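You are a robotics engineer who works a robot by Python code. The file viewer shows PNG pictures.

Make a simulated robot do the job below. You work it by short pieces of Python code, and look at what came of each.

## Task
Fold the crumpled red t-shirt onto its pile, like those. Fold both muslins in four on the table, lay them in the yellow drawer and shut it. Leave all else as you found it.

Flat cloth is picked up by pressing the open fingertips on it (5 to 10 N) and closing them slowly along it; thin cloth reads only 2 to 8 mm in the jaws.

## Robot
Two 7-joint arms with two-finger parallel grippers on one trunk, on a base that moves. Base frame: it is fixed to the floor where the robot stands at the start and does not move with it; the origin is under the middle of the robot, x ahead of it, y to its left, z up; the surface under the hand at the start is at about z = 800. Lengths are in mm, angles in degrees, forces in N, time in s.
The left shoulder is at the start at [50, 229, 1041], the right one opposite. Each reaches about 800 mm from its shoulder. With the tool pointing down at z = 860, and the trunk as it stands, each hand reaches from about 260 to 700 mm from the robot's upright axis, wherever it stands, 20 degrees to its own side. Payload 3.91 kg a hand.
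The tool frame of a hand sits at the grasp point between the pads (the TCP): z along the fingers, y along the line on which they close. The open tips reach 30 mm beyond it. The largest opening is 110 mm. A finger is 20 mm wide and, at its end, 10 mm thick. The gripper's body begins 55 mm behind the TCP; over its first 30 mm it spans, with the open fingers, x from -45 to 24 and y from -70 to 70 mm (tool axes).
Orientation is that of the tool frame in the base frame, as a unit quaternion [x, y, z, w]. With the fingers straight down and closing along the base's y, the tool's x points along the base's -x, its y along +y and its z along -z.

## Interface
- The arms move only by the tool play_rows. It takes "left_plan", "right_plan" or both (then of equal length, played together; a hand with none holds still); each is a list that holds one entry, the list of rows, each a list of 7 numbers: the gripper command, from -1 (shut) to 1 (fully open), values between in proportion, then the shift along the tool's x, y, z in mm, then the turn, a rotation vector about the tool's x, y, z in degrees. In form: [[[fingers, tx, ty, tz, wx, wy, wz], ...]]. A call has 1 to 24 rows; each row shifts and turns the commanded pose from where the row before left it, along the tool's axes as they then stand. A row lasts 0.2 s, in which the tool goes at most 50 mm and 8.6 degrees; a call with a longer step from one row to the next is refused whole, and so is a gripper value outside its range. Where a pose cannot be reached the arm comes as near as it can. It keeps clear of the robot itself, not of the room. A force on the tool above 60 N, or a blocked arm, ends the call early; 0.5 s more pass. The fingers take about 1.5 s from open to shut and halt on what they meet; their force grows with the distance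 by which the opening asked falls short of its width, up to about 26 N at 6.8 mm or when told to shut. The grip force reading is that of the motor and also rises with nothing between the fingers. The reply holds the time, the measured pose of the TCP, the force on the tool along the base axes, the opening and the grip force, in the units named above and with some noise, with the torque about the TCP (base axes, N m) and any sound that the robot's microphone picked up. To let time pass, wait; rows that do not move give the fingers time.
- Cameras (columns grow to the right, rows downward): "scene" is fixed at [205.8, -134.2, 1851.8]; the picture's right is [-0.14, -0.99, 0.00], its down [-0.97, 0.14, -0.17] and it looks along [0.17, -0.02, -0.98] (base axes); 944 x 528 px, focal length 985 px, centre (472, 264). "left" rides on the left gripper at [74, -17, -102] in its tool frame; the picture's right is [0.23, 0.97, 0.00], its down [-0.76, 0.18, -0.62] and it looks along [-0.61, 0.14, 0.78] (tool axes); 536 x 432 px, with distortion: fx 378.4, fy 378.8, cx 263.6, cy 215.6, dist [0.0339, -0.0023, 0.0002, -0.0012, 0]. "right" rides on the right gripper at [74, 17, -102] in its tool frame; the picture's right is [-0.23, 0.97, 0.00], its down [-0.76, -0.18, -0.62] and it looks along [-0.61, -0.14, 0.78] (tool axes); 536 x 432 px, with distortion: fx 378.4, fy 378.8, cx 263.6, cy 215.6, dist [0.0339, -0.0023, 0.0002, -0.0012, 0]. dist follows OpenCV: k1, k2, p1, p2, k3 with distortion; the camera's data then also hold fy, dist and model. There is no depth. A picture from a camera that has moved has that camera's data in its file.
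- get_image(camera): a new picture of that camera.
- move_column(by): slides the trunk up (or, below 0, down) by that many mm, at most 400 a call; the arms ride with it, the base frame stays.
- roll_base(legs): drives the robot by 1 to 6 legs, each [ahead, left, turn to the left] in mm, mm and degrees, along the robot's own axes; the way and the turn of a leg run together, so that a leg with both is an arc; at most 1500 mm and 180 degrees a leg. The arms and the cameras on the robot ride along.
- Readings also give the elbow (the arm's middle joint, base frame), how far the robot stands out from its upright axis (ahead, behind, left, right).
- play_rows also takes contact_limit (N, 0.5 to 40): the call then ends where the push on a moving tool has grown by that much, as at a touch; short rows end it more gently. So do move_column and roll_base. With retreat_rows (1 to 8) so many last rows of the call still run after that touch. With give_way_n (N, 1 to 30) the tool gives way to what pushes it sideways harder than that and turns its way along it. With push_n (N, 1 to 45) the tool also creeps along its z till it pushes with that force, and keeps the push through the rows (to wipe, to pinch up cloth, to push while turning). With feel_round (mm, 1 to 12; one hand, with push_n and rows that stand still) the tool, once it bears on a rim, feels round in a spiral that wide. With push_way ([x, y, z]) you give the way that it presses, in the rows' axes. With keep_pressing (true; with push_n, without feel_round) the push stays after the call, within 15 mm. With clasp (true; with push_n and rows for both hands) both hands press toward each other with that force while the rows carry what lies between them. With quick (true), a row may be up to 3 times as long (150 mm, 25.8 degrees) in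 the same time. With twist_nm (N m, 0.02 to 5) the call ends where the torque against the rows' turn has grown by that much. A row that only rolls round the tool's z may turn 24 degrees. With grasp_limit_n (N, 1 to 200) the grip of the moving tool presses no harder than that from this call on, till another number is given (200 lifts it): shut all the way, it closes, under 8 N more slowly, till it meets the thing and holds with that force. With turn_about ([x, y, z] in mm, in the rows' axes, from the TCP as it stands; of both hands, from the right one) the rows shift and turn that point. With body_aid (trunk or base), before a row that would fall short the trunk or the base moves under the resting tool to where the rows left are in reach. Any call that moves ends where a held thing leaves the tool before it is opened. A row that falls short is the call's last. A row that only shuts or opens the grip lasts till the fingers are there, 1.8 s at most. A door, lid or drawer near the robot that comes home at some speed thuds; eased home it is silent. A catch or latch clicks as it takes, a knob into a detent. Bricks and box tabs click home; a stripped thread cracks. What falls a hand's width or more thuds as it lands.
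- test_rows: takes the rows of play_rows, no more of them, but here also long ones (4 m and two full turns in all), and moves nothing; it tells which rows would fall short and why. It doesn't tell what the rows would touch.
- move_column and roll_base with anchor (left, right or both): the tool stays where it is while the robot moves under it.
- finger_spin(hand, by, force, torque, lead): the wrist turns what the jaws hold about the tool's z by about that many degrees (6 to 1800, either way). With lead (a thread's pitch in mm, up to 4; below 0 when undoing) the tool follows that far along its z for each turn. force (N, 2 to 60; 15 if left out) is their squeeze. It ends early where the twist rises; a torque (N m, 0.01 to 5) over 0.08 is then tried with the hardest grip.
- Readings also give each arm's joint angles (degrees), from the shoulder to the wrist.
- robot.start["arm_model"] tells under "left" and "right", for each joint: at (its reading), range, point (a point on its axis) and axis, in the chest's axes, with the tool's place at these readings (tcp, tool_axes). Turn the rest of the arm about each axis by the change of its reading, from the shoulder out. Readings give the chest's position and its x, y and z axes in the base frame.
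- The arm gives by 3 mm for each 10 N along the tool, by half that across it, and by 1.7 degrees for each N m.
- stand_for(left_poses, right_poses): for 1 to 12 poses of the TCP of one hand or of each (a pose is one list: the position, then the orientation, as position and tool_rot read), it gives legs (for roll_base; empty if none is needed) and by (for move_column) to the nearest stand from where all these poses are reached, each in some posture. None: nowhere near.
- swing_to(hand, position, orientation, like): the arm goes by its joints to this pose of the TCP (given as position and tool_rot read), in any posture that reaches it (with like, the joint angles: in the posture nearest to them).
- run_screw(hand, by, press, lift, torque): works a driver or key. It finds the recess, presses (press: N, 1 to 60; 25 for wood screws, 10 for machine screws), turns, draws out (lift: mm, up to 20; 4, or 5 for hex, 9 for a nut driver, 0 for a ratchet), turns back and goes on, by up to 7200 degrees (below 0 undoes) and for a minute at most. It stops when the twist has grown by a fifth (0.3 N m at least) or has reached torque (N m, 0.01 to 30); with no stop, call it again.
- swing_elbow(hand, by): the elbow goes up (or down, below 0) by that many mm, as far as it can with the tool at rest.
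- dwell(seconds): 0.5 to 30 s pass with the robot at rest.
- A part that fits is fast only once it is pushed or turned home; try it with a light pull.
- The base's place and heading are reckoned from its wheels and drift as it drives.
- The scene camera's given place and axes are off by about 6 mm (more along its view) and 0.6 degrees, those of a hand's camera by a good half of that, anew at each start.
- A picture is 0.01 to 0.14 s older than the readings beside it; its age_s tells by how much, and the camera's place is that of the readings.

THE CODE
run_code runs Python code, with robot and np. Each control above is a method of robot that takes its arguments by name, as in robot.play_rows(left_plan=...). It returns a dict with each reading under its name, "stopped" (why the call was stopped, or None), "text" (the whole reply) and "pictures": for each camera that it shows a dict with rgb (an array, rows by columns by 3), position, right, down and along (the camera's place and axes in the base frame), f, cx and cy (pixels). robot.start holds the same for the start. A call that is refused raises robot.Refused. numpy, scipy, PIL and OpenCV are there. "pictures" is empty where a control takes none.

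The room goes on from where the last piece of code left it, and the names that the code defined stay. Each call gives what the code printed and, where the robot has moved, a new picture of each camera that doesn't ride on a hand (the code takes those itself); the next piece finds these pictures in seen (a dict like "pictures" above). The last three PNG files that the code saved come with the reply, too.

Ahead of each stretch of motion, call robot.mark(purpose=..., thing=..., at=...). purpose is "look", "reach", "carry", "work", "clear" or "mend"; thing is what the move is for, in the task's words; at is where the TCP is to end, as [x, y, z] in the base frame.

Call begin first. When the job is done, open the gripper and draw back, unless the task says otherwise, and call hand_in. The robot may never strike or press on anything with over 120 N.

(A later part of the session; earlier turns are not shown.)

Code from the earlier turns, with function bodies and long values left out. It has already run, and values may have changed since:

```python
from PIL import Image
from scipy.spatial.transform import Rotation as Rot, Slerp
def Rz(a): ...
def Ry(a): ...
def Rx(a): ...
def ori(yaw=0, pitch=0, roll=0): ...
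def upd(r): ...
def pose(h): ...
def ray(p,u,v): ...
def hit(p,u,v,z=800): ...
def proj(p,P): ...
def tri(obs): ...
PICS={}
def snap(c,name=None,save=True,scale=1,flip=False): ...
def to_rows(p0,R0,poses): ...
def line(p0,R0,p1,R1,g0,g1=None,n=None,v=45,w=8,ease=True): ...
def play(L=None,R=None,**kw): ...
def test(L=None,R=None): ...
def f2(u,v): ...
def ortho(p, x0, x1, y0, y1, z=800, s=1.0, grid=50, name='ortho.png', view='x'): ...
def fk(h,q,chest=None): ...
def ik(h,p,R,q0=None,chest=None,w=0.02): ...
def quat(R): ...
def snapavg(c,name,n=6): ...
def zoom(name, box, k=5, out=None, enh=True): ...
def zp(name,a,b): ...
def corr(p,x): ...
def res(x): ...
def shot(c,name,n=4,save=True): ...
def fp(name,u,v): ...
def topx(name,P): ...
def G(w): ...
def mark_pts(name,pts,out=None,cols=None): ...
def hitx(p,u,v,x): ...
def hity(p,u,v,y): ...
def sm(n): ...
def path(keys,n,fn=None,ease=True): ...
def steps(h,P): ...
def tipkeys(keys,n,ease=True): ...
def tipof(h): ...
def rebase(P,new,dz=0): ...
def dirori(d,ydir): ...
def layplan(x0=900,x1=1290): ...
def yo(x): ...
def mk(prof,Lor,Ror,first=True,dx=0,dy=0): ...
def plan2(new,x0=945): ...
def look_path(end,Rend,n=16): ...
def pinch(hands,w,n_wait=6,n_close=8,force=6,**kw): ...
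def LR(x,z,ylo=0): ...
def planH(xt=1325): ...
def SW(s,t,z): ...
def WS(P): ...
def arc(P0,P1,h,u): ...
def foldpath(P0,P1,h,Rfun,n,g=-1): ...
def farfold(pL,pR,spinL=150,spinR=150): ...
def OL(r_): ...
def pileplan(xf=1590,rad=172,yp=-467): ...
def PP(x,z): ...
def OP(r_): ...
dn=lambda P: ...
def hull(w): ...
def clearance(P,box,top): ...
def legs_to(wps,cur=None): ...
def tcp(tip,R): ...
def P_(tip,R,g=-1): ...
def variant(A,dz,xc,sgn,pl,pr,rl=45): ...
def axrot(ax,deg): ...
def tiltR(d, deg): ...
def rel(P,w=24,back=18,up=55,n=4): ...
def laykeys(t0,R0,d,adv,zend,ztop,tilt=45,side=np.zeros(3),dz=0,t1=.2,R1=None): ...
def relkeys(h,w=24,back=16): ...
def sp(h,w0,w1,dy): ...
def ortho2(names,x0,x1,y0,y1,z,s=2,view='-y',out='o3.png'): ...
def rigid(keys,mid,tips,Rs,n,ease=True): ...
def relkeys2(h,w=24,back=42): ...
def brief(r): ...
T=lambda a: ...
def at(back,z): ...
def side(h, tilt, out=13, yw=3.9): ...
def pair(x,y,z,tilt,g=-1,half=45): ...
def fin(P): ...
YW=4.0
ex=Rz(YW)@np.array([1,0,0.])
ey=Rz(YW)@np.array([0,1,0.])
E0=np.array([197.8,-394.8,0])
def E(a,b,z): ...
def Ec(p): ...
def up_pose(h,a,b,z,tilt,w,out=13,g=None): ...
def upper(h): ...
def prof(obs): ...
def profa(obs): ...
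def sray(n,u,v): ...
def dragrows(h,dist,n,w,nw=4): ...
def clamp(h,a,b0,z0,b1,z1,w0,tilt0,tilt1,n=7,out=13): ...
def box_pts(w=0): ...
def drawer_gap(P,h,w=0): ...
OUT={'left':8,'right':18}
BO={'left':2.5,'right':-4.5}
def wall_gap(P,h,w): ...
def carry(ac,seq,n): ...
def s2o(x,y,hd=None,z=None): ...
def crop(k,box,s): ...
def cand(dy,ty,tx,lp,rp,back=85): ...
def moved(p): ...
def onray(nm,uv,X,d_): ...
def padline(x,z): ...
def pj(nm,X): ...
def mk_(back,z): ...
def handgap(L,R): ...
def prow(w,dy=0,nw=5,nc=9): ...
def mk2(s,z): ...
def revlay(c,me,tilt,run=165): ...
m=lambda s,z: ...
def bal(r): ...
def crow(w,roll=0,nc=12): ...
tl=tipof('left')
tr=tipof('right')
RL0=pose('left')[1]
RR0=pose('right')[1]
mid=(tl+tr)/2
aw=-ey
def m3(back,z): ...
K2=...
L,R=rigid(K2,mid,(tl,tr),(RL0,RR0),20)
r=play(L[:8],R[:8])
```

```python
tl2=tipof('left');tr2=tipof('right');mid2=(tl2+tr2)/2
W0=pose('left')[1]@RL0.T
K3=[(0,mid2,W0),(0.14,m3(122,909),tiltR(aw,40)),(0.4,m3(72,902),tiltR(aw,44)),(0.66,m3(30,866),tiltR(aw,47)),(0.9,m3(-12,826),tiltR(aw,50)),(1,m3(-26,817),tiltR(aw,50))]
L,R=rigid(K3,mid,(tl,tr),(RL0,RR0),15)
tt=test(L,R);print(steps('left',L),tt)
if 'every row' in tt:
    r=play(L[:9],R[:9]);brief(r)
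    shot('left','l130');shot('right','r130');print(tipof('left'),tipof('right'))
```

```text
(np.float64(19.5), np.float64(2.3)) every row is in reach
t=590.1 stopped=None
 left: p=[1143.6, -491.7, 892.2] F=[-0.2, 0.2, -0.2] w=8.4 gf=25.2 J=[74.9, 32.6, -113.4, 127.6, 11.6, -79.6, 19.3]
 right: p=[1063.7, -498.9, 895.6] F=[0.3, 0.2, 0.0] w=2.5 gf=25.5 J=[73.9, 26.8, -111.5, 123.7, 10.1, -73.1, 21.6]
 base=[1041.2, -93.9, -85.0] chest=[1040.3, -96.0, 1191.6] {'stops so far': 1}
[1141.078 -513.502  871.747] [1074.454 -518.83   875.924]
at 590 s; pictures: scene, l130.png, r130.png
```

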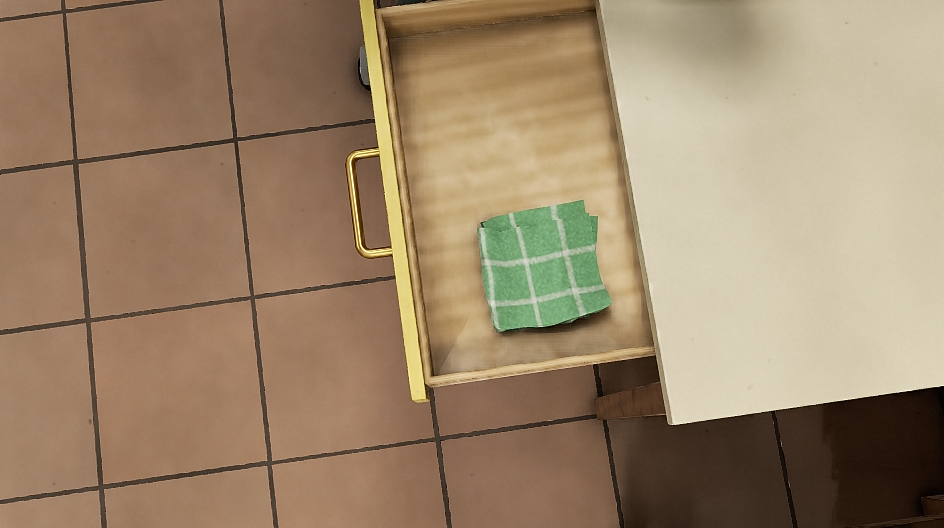

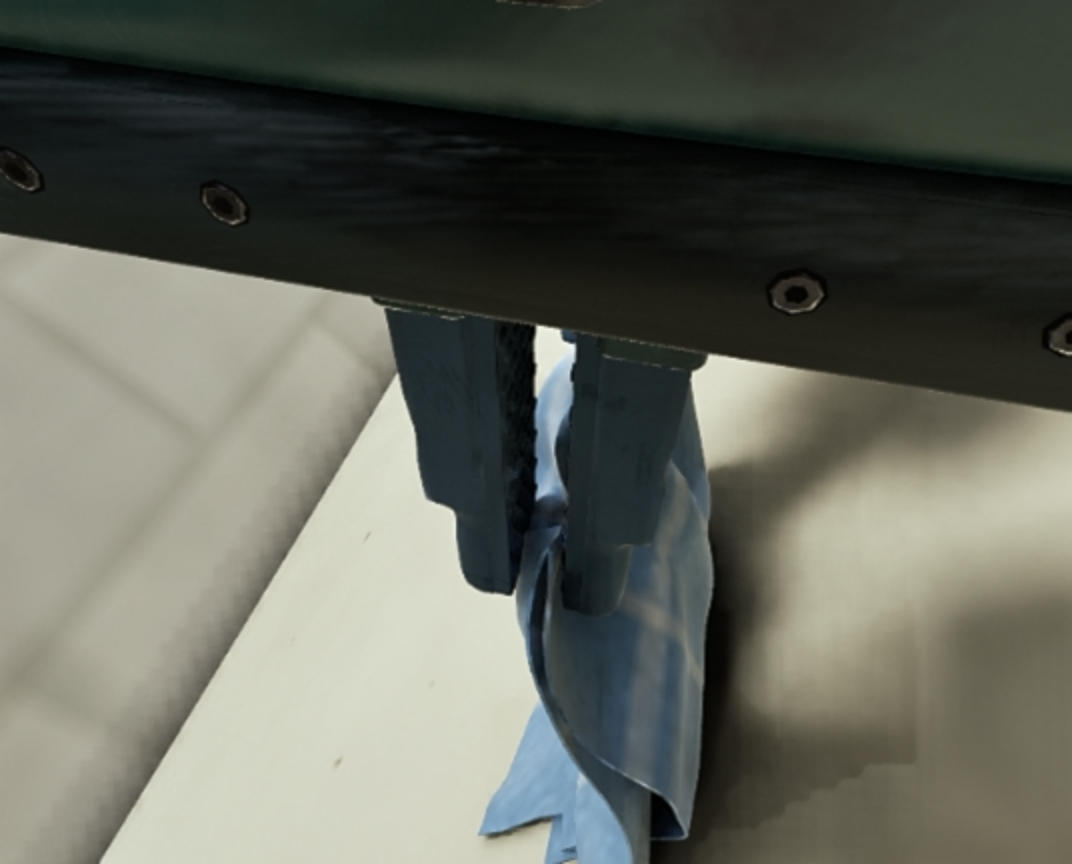

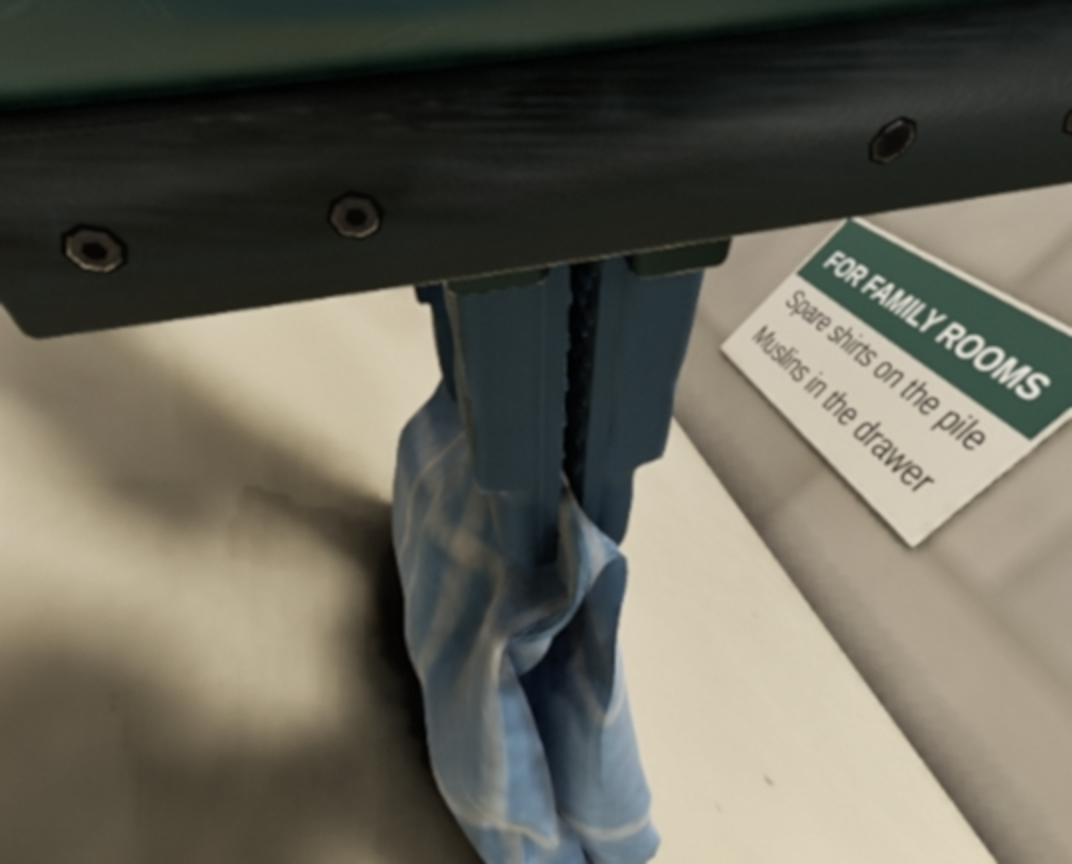

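```python
r=play(L[9:],R[9:]);brief(r)
r=upd(robot.dwell(seconds=0.6))
shot('left','l131');shot('right','r131');print(tipof('left'),tipof('right'))
ortho2(['l131','r131'],990,1230,-640,-400,806,s=3)
```

```text
t=591.8 stopped=None
 left: p=[1140.3, -426.0, 834.0] F=[-0.1, 0.2, -0.2] w=8.4 gf=25.9 J=[62.3, 29.6, -121.8, 127.7, -8.0, -88.3, 26.6]
 right: p=[1058.0, -434.0, 836.2] F=[0.4, 0.1, 0.2] w=2.5 gf=26.5 J=[62.0, 23.0, -120.4, 123.4, -9.4, -82.2, 28.5]
 base=[1041.3, -93.9, -85.0] chest=[1040.4, -96.0, 1191.1] {'stops so far': 1}
[1137.459 -449.071  815.385] [1068.837 -455.609  818.219]
at 592 s; pictures: scene, l131.png, r131.png, o3.png
```

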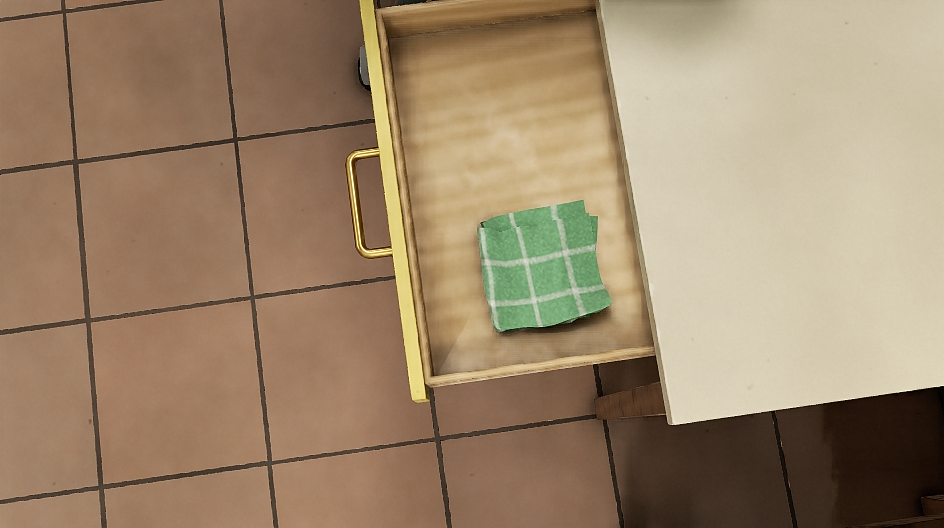

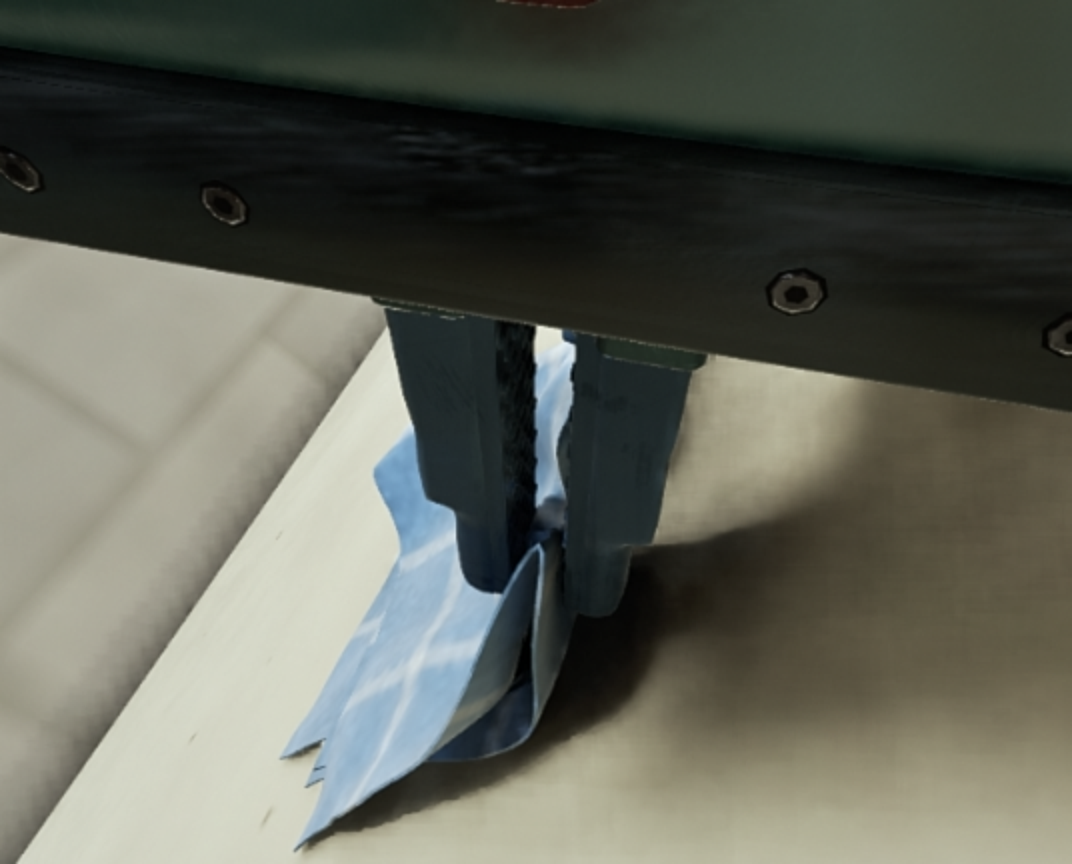

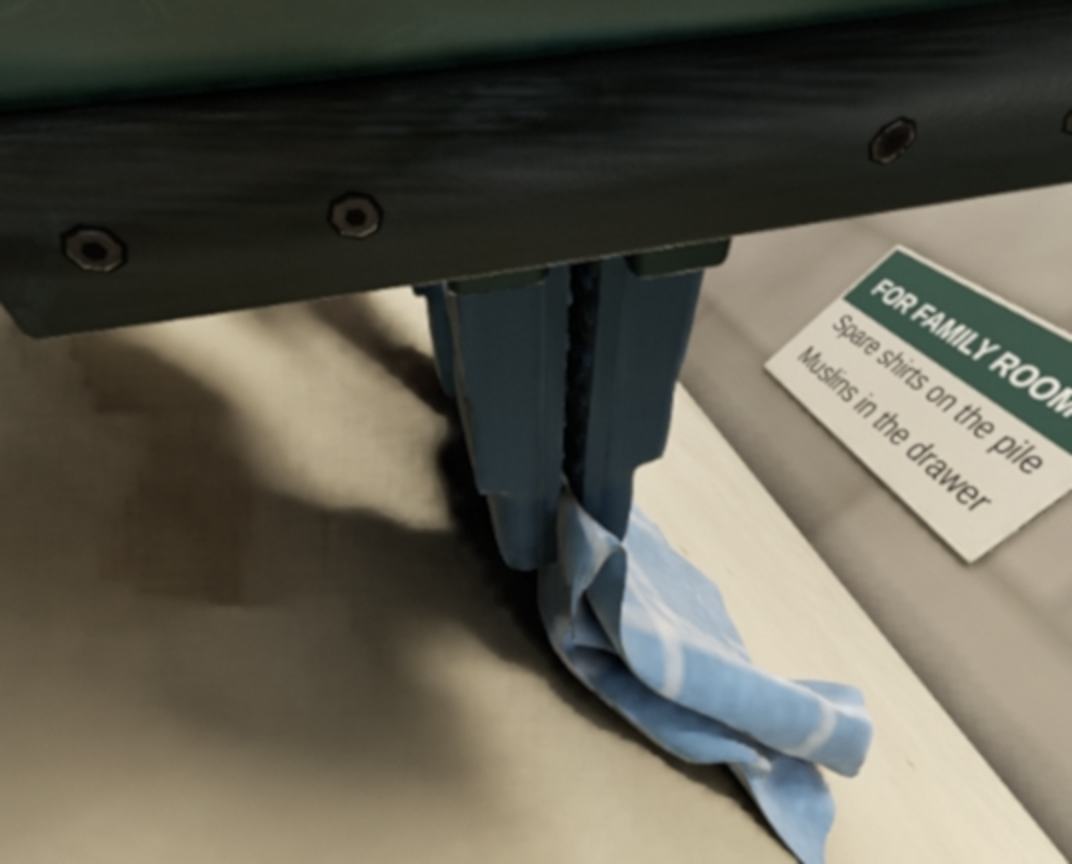

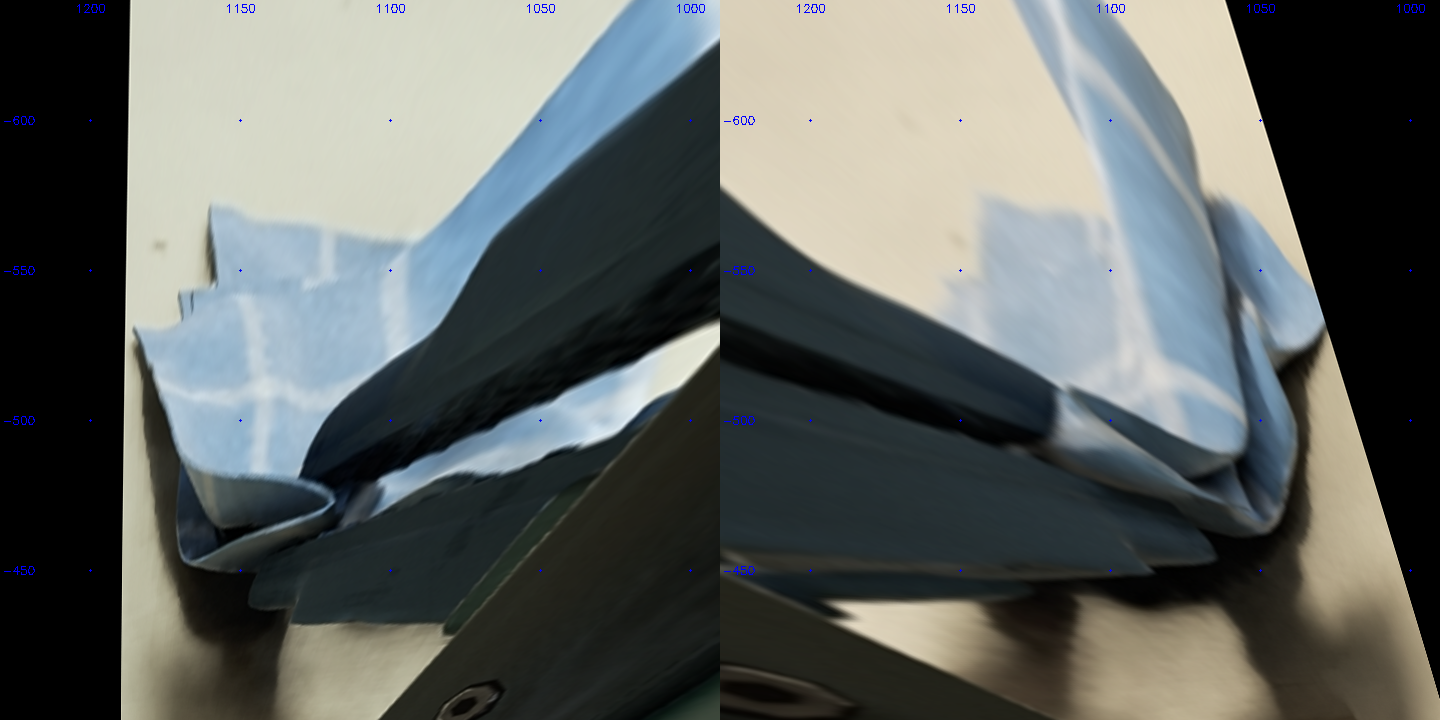

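```python
print(E0,YW,BO,OUT)
print(s2o(920,225,-90),s2o(495,260,-90),s2o(560,260,-90))
print(legs_to([s2o(920,225,-90),s2o(540,260,-90)]))
for k in ['s88','s90','s92','s94','s96']:
    if k in PICS: print(k)
print([k for k in PICS if k[0]=='s'][-12:])
```

```text
[ 197.8 -394.8    0. ] 4.0 {'left': 2.5, 'right': -4.5} {'left': 8, 'right': 18}
(np.float64(886.3212501401058), np.float64(222.4323615183394), -86.0) (np.float64(459.9150521986361), np.float64(227.7006019361799), -86.0) (np.float64(524.7567154655247), np.float64(232.23477272954807), -86.0)
[[-327.52086399693235, -129.68349704901257, -1.0], [-34.99999999999989, -379.99999999999994, 0.0]]
s88
s90
s96
['s82', 's83', 's84', 's85', 's86', 's87', 's88', 's89', 's90', 's91', 's96', 's103']
at 592 s; pictures: none, as the robot has not moved
```

```python
tl2=tipof('left');tr2=tipof('right');mid2=(tl2+tr2)/2
W0=pose('left')[1]@RL0.T
K4=[(0,mid2,W0),(0.45,m3(22,885),tiltR(aw,40)),(1,m3(72,958)+ex*15,tiltR(aw,22))]
L,R=rigid(K4,mid,(tl,tr),(RL0,RR0),9)
print(steps('left',L),test(L,R))
robot.mark(purpose='carry',thing='blue muslin, to the yellow drawer',at=[float(v) for v in E(392,60,958)])
r=play(L,R);brief(r)
r=upd(robot.roll_base(legs=legs_to([s2o(920,225,-90),s2o(540,260,-90)])));brief(r)
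shot('left','l132');shot('right','r132');shot('scene','s132')
print(Ec(tipof('left')),Ec(tipof('right')))
```

```text
(np.float64(26.6), np.float64(4.4)) every row is in reach
t=594.5 stopped=None
 left: p=[1160.8, -533.4, 984.4] F=[-0.1, 0.1, -0.2] w=8.4 gf=25.4 J=[91.2, 37.1, -97.6, 118.0, 66.4, -72.7, -7.5]
 right: p=[1082.1, -541.9, 986.9] F=[0.3, 0.0, -0.2] w=2.5 gf=26.2 J=[88.7, 26.7, -95.5, 112.1, 64.6, -65.8, -1.3]
 base=[1041.3, -93.9, -85.0] chest=[1040.4, -95.9, 1190.9] {'stops so far': 1}
t=600.3 stopped=None
 left: p=[635.1, -224.3, 984.0] F=[0.2, 0.2, -0.2] w=8.4 gf=25.2 J=[91.1, 37.3, -97.5, 117.8, 66.8, -72.4, -7.9]
 right: p=[555.4, -232.4, 986.3] F=[0.4, 0.1, -0.1] w=2.5 gf=25.9 J=[88.6, 26.7, -95.6, 112.2, 64.4, -65.8, -1.2]
 base=[515.7, 213.0, -85.0] chest=[512.1, 213.3, 1190.8] {'stops so far': 1}
[444.059 128.476 956.429] [377.347 126.223 959.913]
at 600 s; pictures: scene, l132.png, r132.png, s132.png
```

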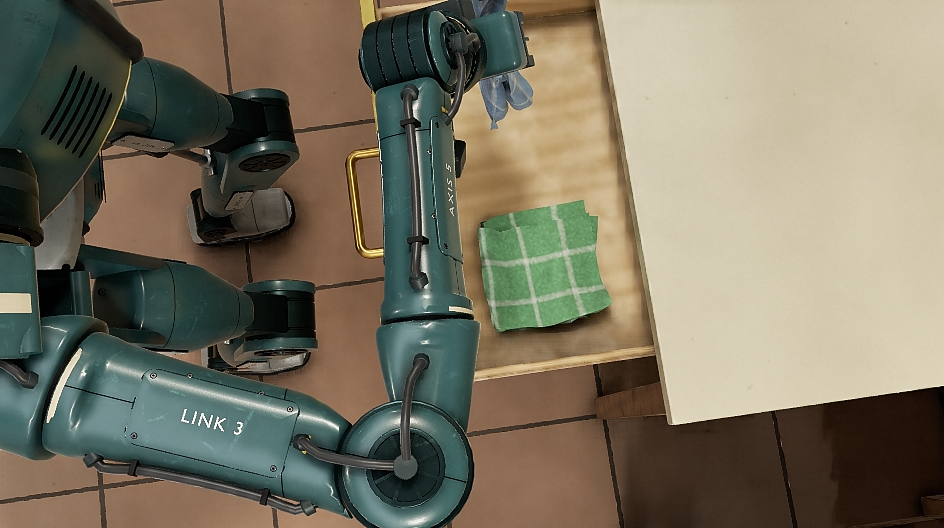

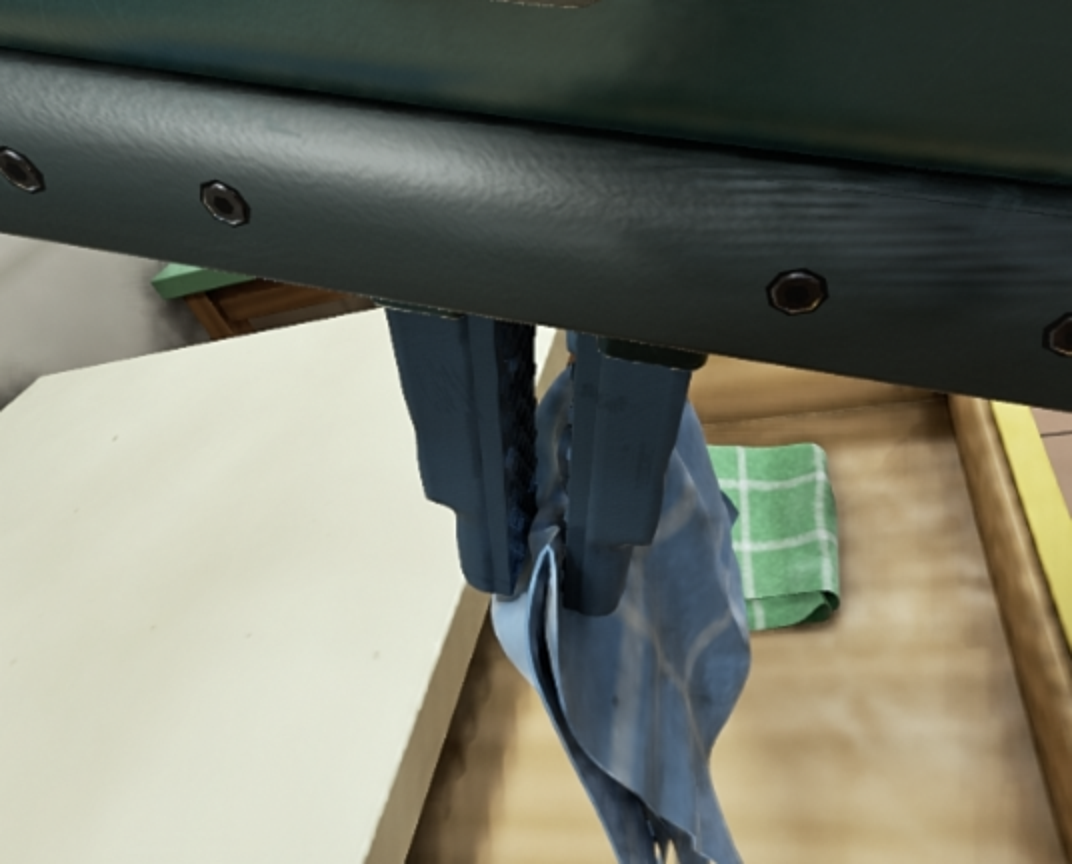

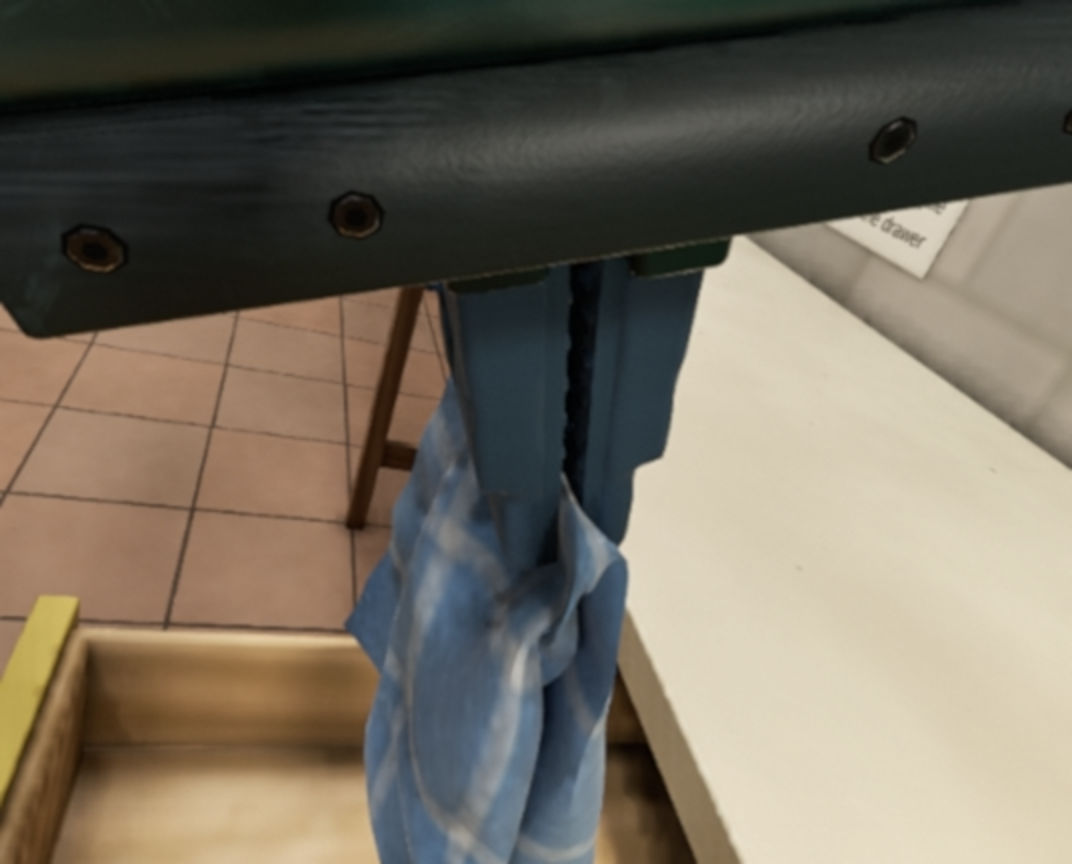

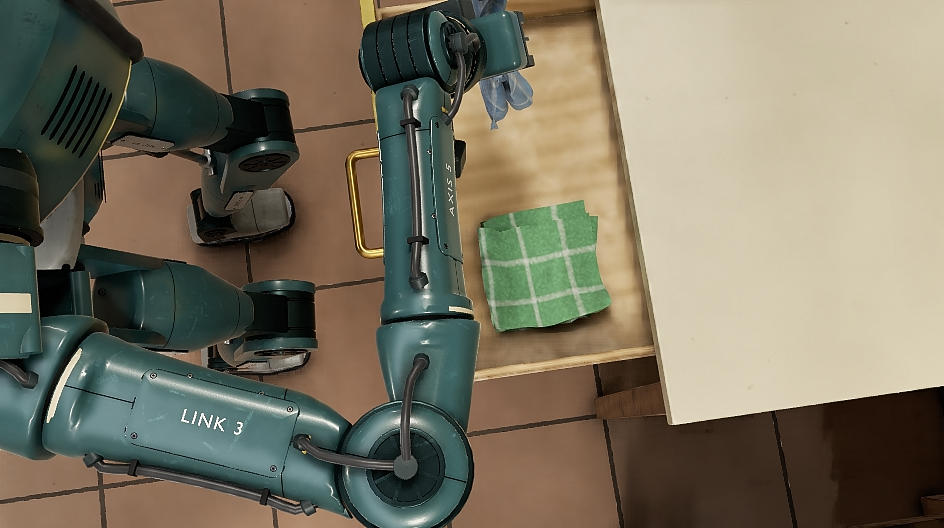

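```python
for nm,lab,uv,z_ in [('l132','edge',(465,583),799),('l132','edge',(362,863),799),('l132','edge',(430,680),799),('l132','front in',(948,396),767),('l132','front in',(1040,863),767),('l132','green',(838,615),702),('l132','green',(815,445),702),('l132','side floor',(780,414),695),
    ('r132','edge',(628,612),799),('r132','edge',(742,863),799),('r132','side top in',(90,641),767),('r132','side top in',(355,648),767),('r132','side floor',(85,748),695),('r132','side floor',(360,745),695),('r132','front in',(2,850),767),('r132','panel',(40,597),772),('r132','panel',(78,598),772)]:
    print(nm,lab,np.round(Ec(hit(*fp(nm,*uv),z=z_))))
```

```text
l132 edge [325.  -2. 799.]
l132 edge [454.  -2. 799.]
l132 edge [379.  -2. 799.]
l132 front in [183. 228. 767.]
l132 front in [415. 222. 767.]
l132 green [276. 164. 702.]
l132 green [142. 156. 702.]
l132 side floor [ 98. 132. 695.]
r132 edge [523.  -5. 799.]
r132 edge [395.  -9. 799.]
r132 side top in [516. 236. 767.]
r132 side top in [519. 128. 767.]
r132 side floor [518. 236. 695.]
r132 side floor [520. 111. 695.]
r132 front in [429. 239. 767.]
r132 panel [534. 259. 772.]
r132 panel [535. 245. 772.]
at 600 s; pictures: none, as the robot has not moved
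```

```python
BO={'left':-2,'right':-7}
tlc=tipof('left');trc=tipof('right');midc=(tlc+trc)/2
# upright reference of the pair, in today's odometry frame
Wn=tiltR(aw,22)
RLd=Wn.T@pose('left')[1];RRd=Wn.T@pose('right')[1];offs=(Wn.T@(tlc-midc),Wn.T@(trc-midc))
print(RLd,RRd,offs)
def dpath(seq,n,cur):
    K=[cur]+[(t,E(a_,b_-4.5,z_),tiltR(aw,ti)) for t,a_,b_,z_,ti in seq]
    return rigid(K,np.zeros(3),offs,(RLd,RRd),n)
def gaps(P,h,w):
    out=[]
    for p,Rr,_ in P:
        Q=np.array([Ec(p+Rr@q) for q in box_pts(w)]);a_,b_,z_=Q.T;b_=b_-BO[h]
        out.append([round(np.min(np.hypot(np.maximum(0,234-b_),np.maximum(0,z_-770)))),round(np.min(np.hypot(np.maximum(0,514-a_),np.maximum(0,z_-768)))),round(np.min(np.hypot(np.maximum(0,b_),np.maximum(0,z_-800)))),round(z_.min()-695)])
    return np.array(out)
L1,R1=dpath([(0.5,398,66,885,34),(0.82,394,30,830,42),(1,394,26,813,44)],11,(0,midc,Wn))
cur=(0,E(394,26-4.5,813),tiltR(aw,44))
L2,R2=dpath([(0.1,394,34,804,44),(0.4,394,74,797,43),(0.7,394,104,761,35),(0.92,394,124,728,28),(1,394,129,721,27)],13,cur)
print(test(L1+L2,R1+R2),steps('left',L1+L2))
print(np.hstack([gaps(L1+L2,'left',9),gaps(R1+R2,'right',3)]))
```

```text
[[ 0.988  0.069 -0.135]
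 [ 0.069 -0.998 -0.008]
 [-0.136 -0.001 -0.991]] [[-0.948 -0.073  0.309]
 [-0.072  0.997  0.016]
 [-0.31  -0.007 -0.951]] (array([33.156,  4.019, -1.193]), array([-33.156,  -4.019,   1.193]))
every row is in reach (np.float64(24.9), np.float64(2.8))
[[199 186 191 249 202 225 194 252]
 [195 176 175 237 198 217 178 240]
 [191 162 155 221 194 206 158 224]
 [185 149 134 205 182 196 138 208]
 [170 135 114 188 167 186 117 191]
 [156 121  93 170 154 176  96 174]
 [144 107  69 149 142 166  72 153]
 [135  95  48 130 134 158  51 135]
 [126  88  34 116 125 153  37 121]
 [121  81  26 108 120 151  30 113]
 [118  78  24 105 117 150  27 110]
 [113  75  22 101 112 149  26 106]
 [105  71  24  96 104 147  29 101]
 [ 96  70  33  93  95 147  38  98]
 [ 87  69  45  92  86 147  50  97]
 [ 77  68  57  90  76 146  62  95]
 [ 69  67  66  86  68 146  72  90]
 [ 59  63  75  76  58 144  80  81]
 [ 48  59  83  64  47 144  88  68]
 [ 38  55  91  52  37 144  96  56]
 [ 27  46 100  39  26 144 105  42]
 [ 18  36 107  26  16 142 109  30]
 [ 12  31 110  19  11 141 110  22]
 [ 10  29 111  16   8 140 110  20]]
at 600 s; pictures: scene
```

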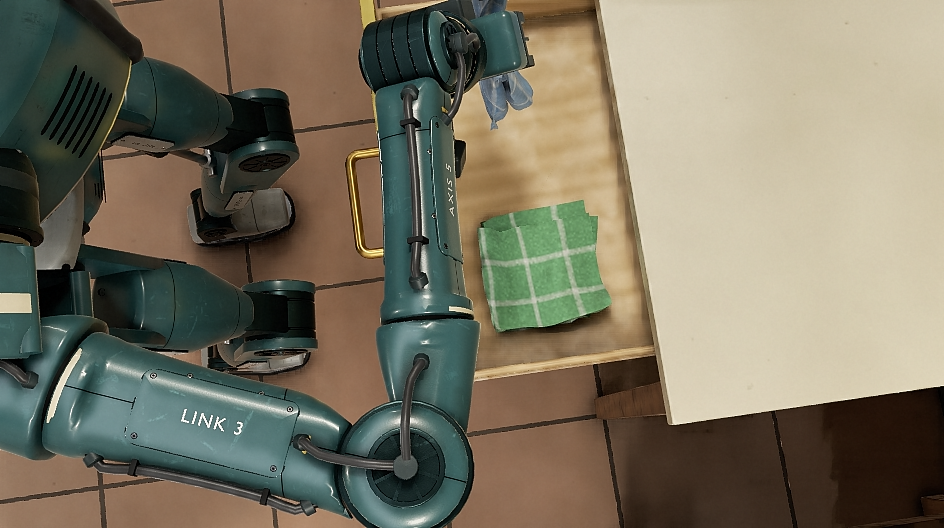

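```python
robot.mark(purpose='carry',thing='blue muslin, into the yellow drawer',at=[float(v) for v in L2[-1][0]])
r=play(L1+L2[:6],R1+R2[:6]);brief(r)
shot('left','l133');shot('right','r133');print(Ec(tipof('left')),Ec(tipof('right')))
```

```text
t=604.2 stopped=None
 left: p=[621.4, -268.4, 813.9] F=[-0.1, 0.2, -0.2] w=8.4 gf=25.4 J=[67.0, 29.1, -107.0, 101.8, 16.5, -59.7, 8.1]
 right: p=[541.1, -275.8, 816.9] F=[0.2, 0.2, 0.3] w=2.5 gf=26.2 J=[65.0, 25.3, -104.9, 98.7, 14.1, -52.5, 10.1]
 base=[515.6, 212.9, -85.0] chest=[511.9, 213.2, 1190.3] {'stops so far': 1}
[427.353  76.88  791.604] [360.059  75.765 795.623]
at 604 s; pictures: scene, l133.png, r133.png
```

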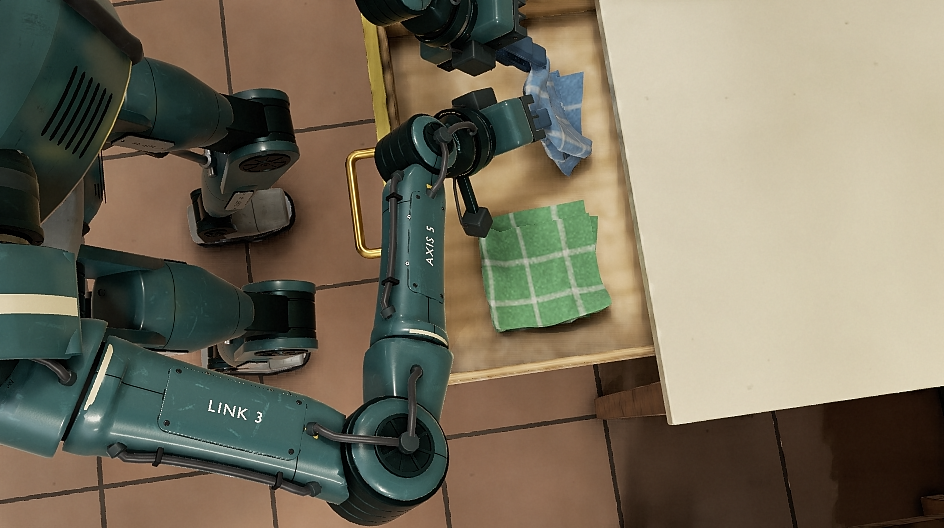

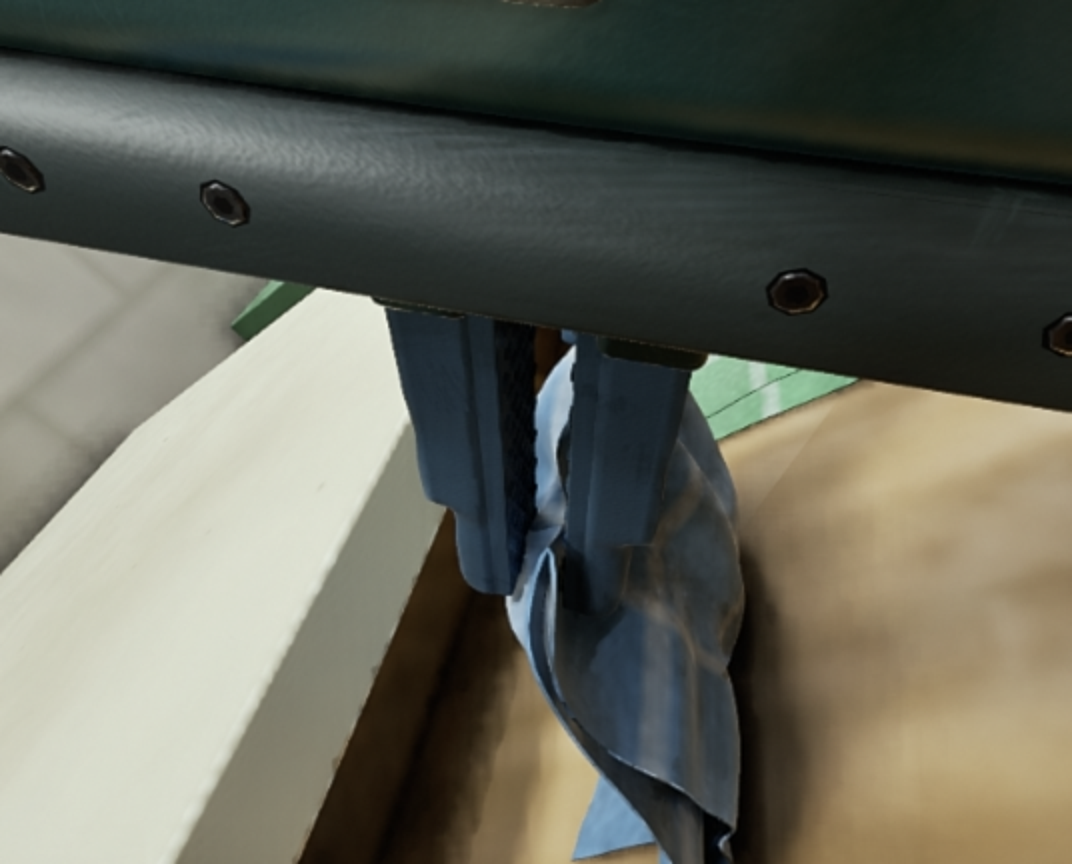

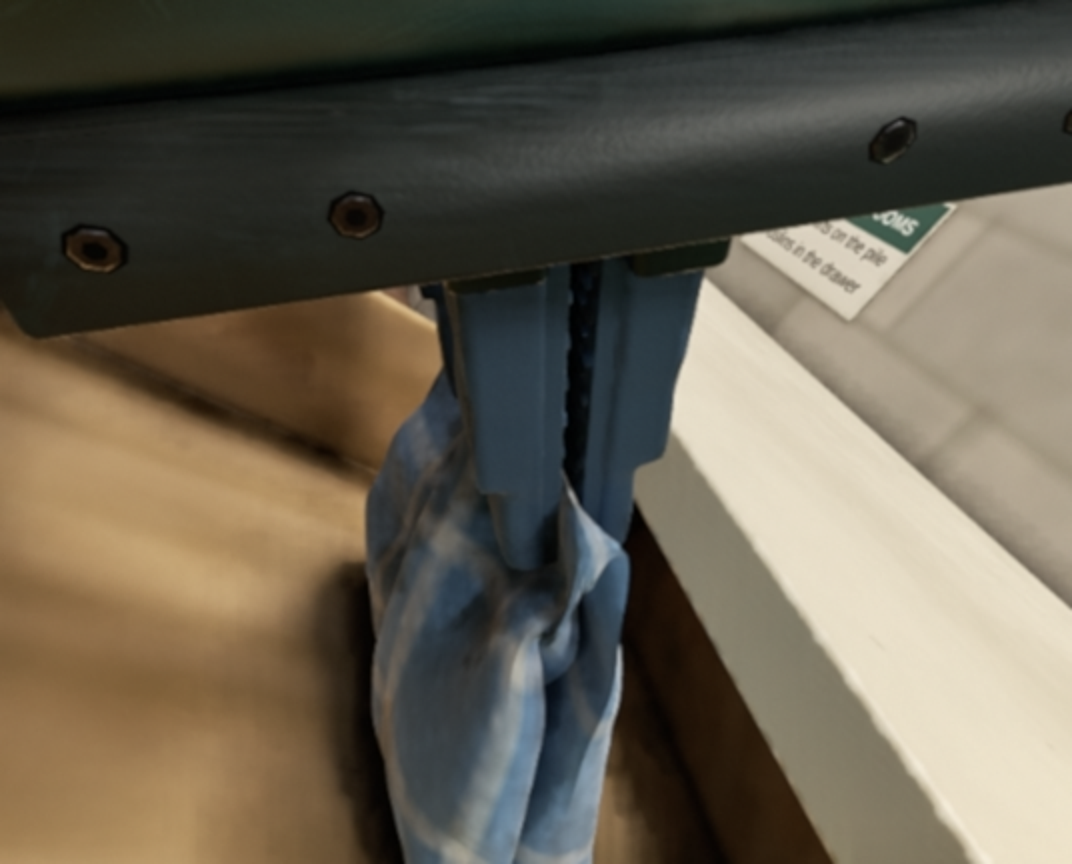

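```python
a_=Image.open('l133.png').crop((540,640,800,864)).resize((780,672),Image.BICUBIC).point(lambda v:int(255*(v/255)**0.55))
b_=Image.open('l130.png').crop((470,640,730,864)).resize((780,672),Image.BICUBIC).point(lambda v:int(255*(v/255)**0.55))
c_=Image.open('l131.png').crop((270,640,570,864)).resize((900,672),Image.BICUBIC).point(lambda v:int(255*(v/255)**0.7))
W_=Image.new('RGB',(1560,1344));W_.paste(a_,(0,0));W_.paste(b_,(780,0));W_.paste(c_,(0,672))
s_=Image.fromarray(seen['scene']['rgb']).crop((490,30,620,190)).resize((546,672),Image.BICUBIC);W_.paste(s_,(950,672));W_.save('z.png')
```

```text
at 604 s; pictures: z.png
```

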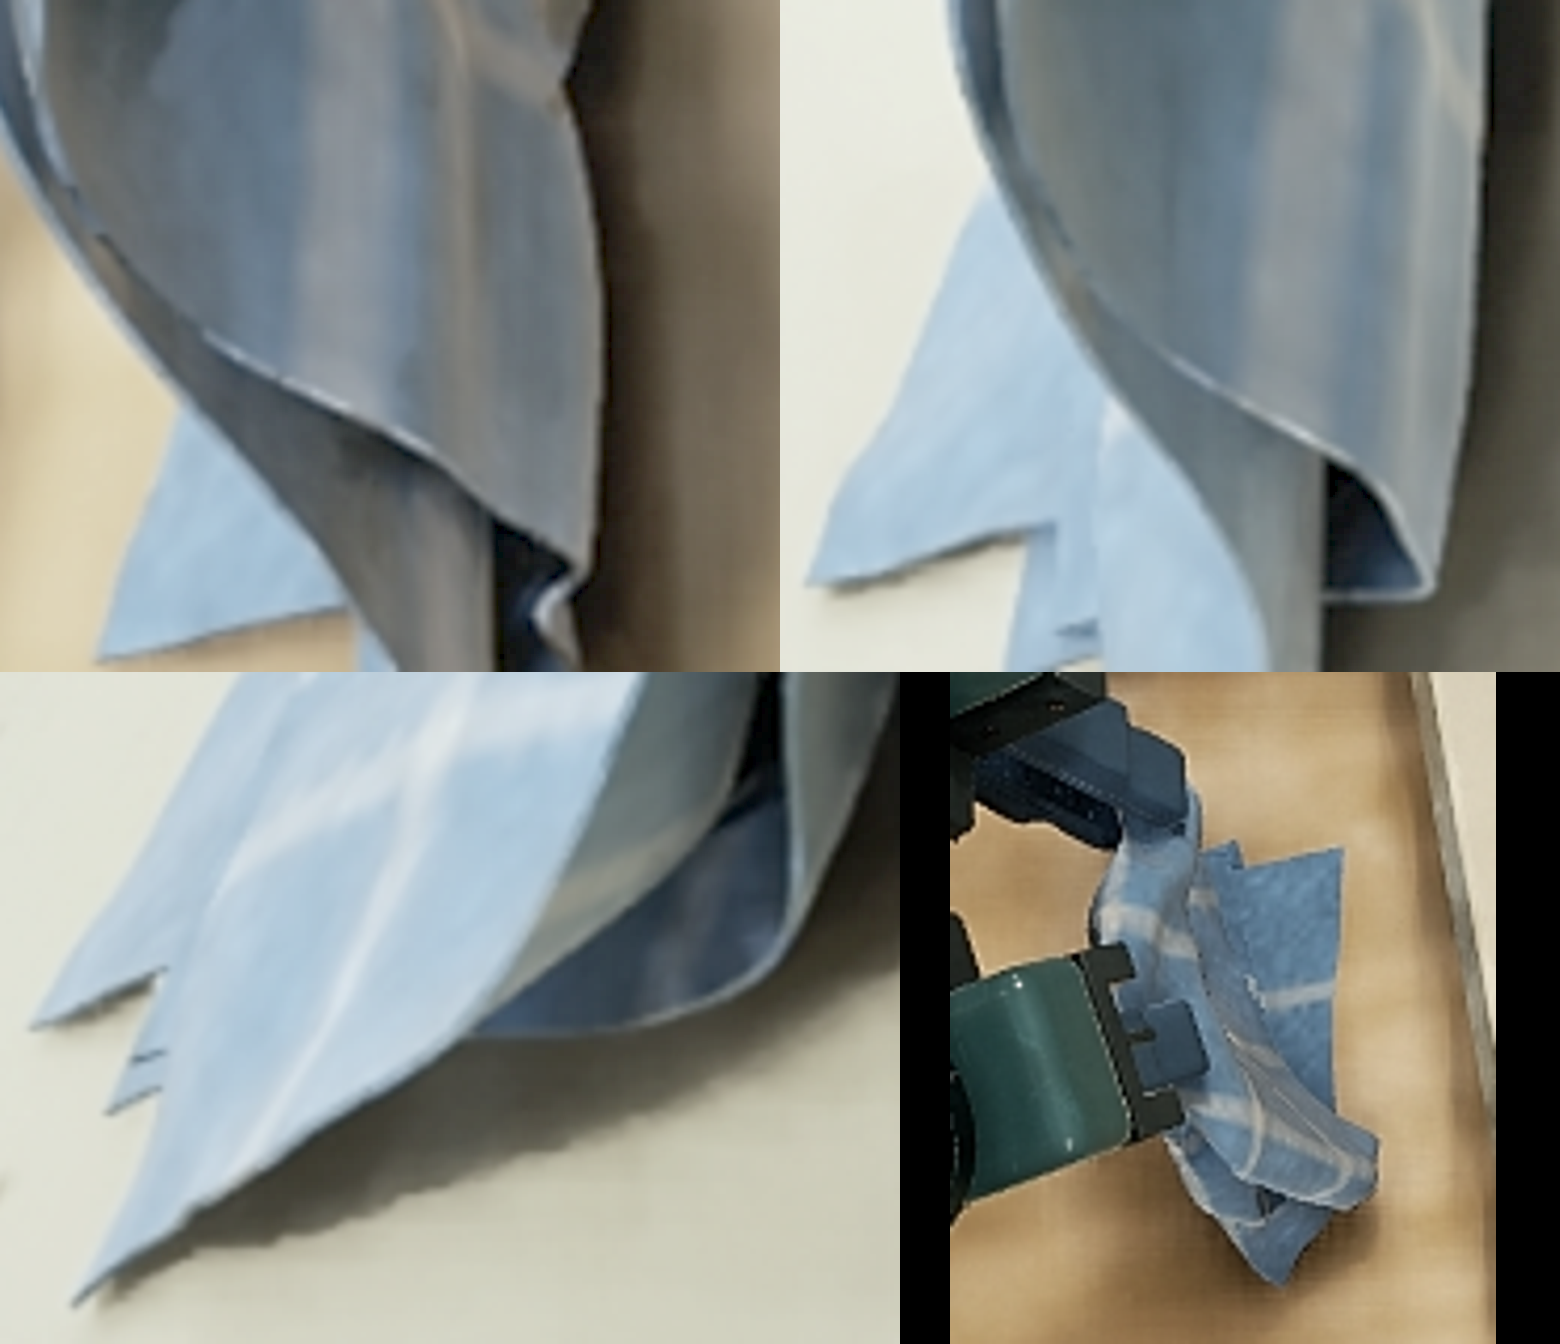

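```python
for uv in [(732,863),(735,830),(730,670),(742,600),(573,858),(660,845)]:
    print(uv,[np.round(Ec(hit(*fp('l133',*uv),z=z_))[:2]) for z_ in(697,712,730)])
for uv in [(375,700),(400,860),(368,520),(600,830)]:
    print(uv,[np.round(Ec(hit(*fp('r133',*uv),z=z_))[:2]) for z_ in(697,712,730)])
```

```text
(732, 863) [array([445.,  62.]), array([451.,  71.]), array([459.,  82.])]
(735, 830) [array([438.,  63.]), array([444.,  72.]), array([453.,  82.])]
(730, 670) [array([393.,  59.]), array([403.,  68.]), array([416.,  79.])]
(742, 600) [array([369.,  62.]), array([381.,  71.]), array([397.,  82.])]
(573, 858) [array([443.,  12.]), array([449.,  25.]), array([457.,  41.])]
(660, 845) [array([440.,  41.]), array([447.,  52.]), array([455.,  65.])]
(375, 700) [array([396.,  56.]), array([381.,  65.]), array([365.,  77.])]
(400, 860) [array([350.,  50.]), array([340.,  60.]), array([328.,  72.])]
(368, 520) [array([479.,  56.]), array([457.,  66.]), array([431.,  77.])]
(600, 830) [array([371., -25.]), array([359.,  -8.]), array([345.,  13.])]
at 604 s; pictures: none, as the robot has not moved
```

```python
midc2=(tipof('left')+tipof('right'))/2;Wc2=pose('left')[1]@RLd.T
print(Ec(midc2),np.degrees(Rot.from_matrix(Wc2).magnitude()))
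for endz,endt in((724,15),(726,13),(723,11)):
    L3,R3=dpath([(0.3,394,110,776,35),(0.62,394,136,752,24),(0.88,394,154,732,endt+2),(1,394,160,endz,endt)],10,(0,midc2,Wc2))
    print(endz,endt,test(L3,R3),steps('left',L3))
    print(np.hstack([gaps(L3,'left',9),gaps(R3,'right',3)])[:,[0,1,3,4,7]].T)
```

```text
[393.706  76.322 793.614] 41.498601421491024
724 15 every row is in reach (np.float64(12.2), np.float64(4.1))
[[65 57 48 41 36 31 25 20 17 15]
 [67 66 64 63 61 60 58 53 49 47]
 [84 79 72 65 56 48 40 31 25 22]
 [64 56 46 39 33 27 21 16 12 10]
 [88 83 76 68 60 51 42 34 28 25]]
726 13 every row is in reach (np.float64(12.2), np.float64(4.1))
[[65 57 48 41 36 31 26 23 20 19]
 [67 66 64 63 61 60 58 55 52 51]
 [84 79 72 65 56 48 40 32 27 25]
 [64 56 46 39 33 27 22 18 16 15]
 [88 83 76 68 60 51 42 34 29 27]]
723 11 every row is in reach (np.float64(12.2), np.float64(5.0))
[[65 57 48 41 36 31 28 26 22 19]
 [67 66 64 63 61 60 59 57 52 50]
 [84 79 72 65 56 48 40 32 26 22]
 [64 56 46 39 33 27 24 21 17 14]
 [88 83 76 69 60 51 43 34 28 24]]
at 604 s; pictures: scene
```

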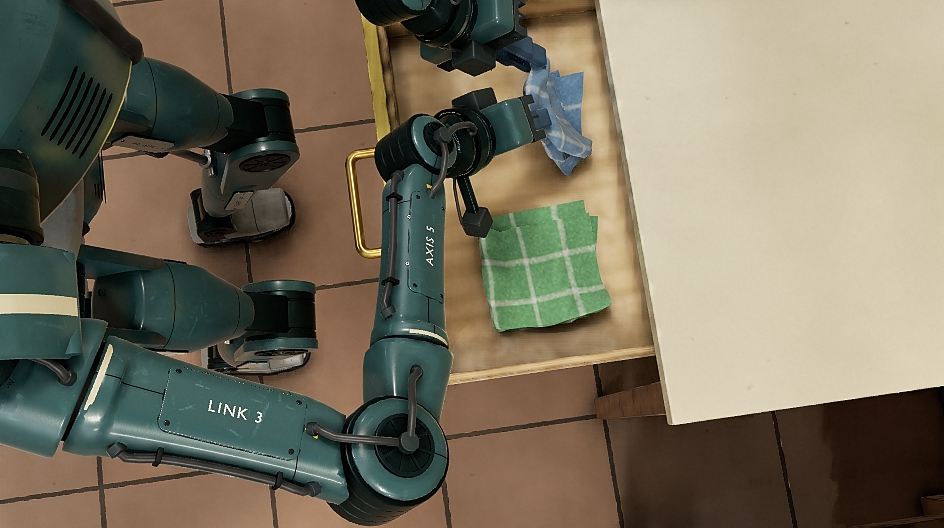

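```python
L3,R3=dpath([(0.3,394,110,776,35),(0.62,394,136,752,24),(0.88,394,154,732,16),(1,394,160,725,14)],10,(0,midc2,Wc2))
r=play(L3[:7],R3[:7]);r=play(L3[7:],R3[7:],contact_limit=4);brief(r)
shot('left','l134');shot('right','r134');print(Ec(tipof('left')),Ec(tipof('right')))
```

```text
t=607.2 stopped=None
 left: p=[616.8, -201.2, 752.5] F=[0.0, 0.3, -0.1] w=8.4 gf=25.4 J=[66.7, 27.0, -109.0, 96.5, 49.0, -55.1, -5.8]
 right: p=[537.7, -209.6, 754.2] F=[0.3, 0.1, 0.0] w=2.5 gf=26.2 J=[65.7, 22.7, -108.7, 93.2, 48.9, -46.0, -2.7]
 base=[515.6, 212.9, -85.0] chest=[511.9, 213.2, 1190.1] {'stops so far': 1}
[427.534 156.7   723.646] [361.193 154.087 726.505]
at 608 s; pictures: scene, l134.png, r134.png
```

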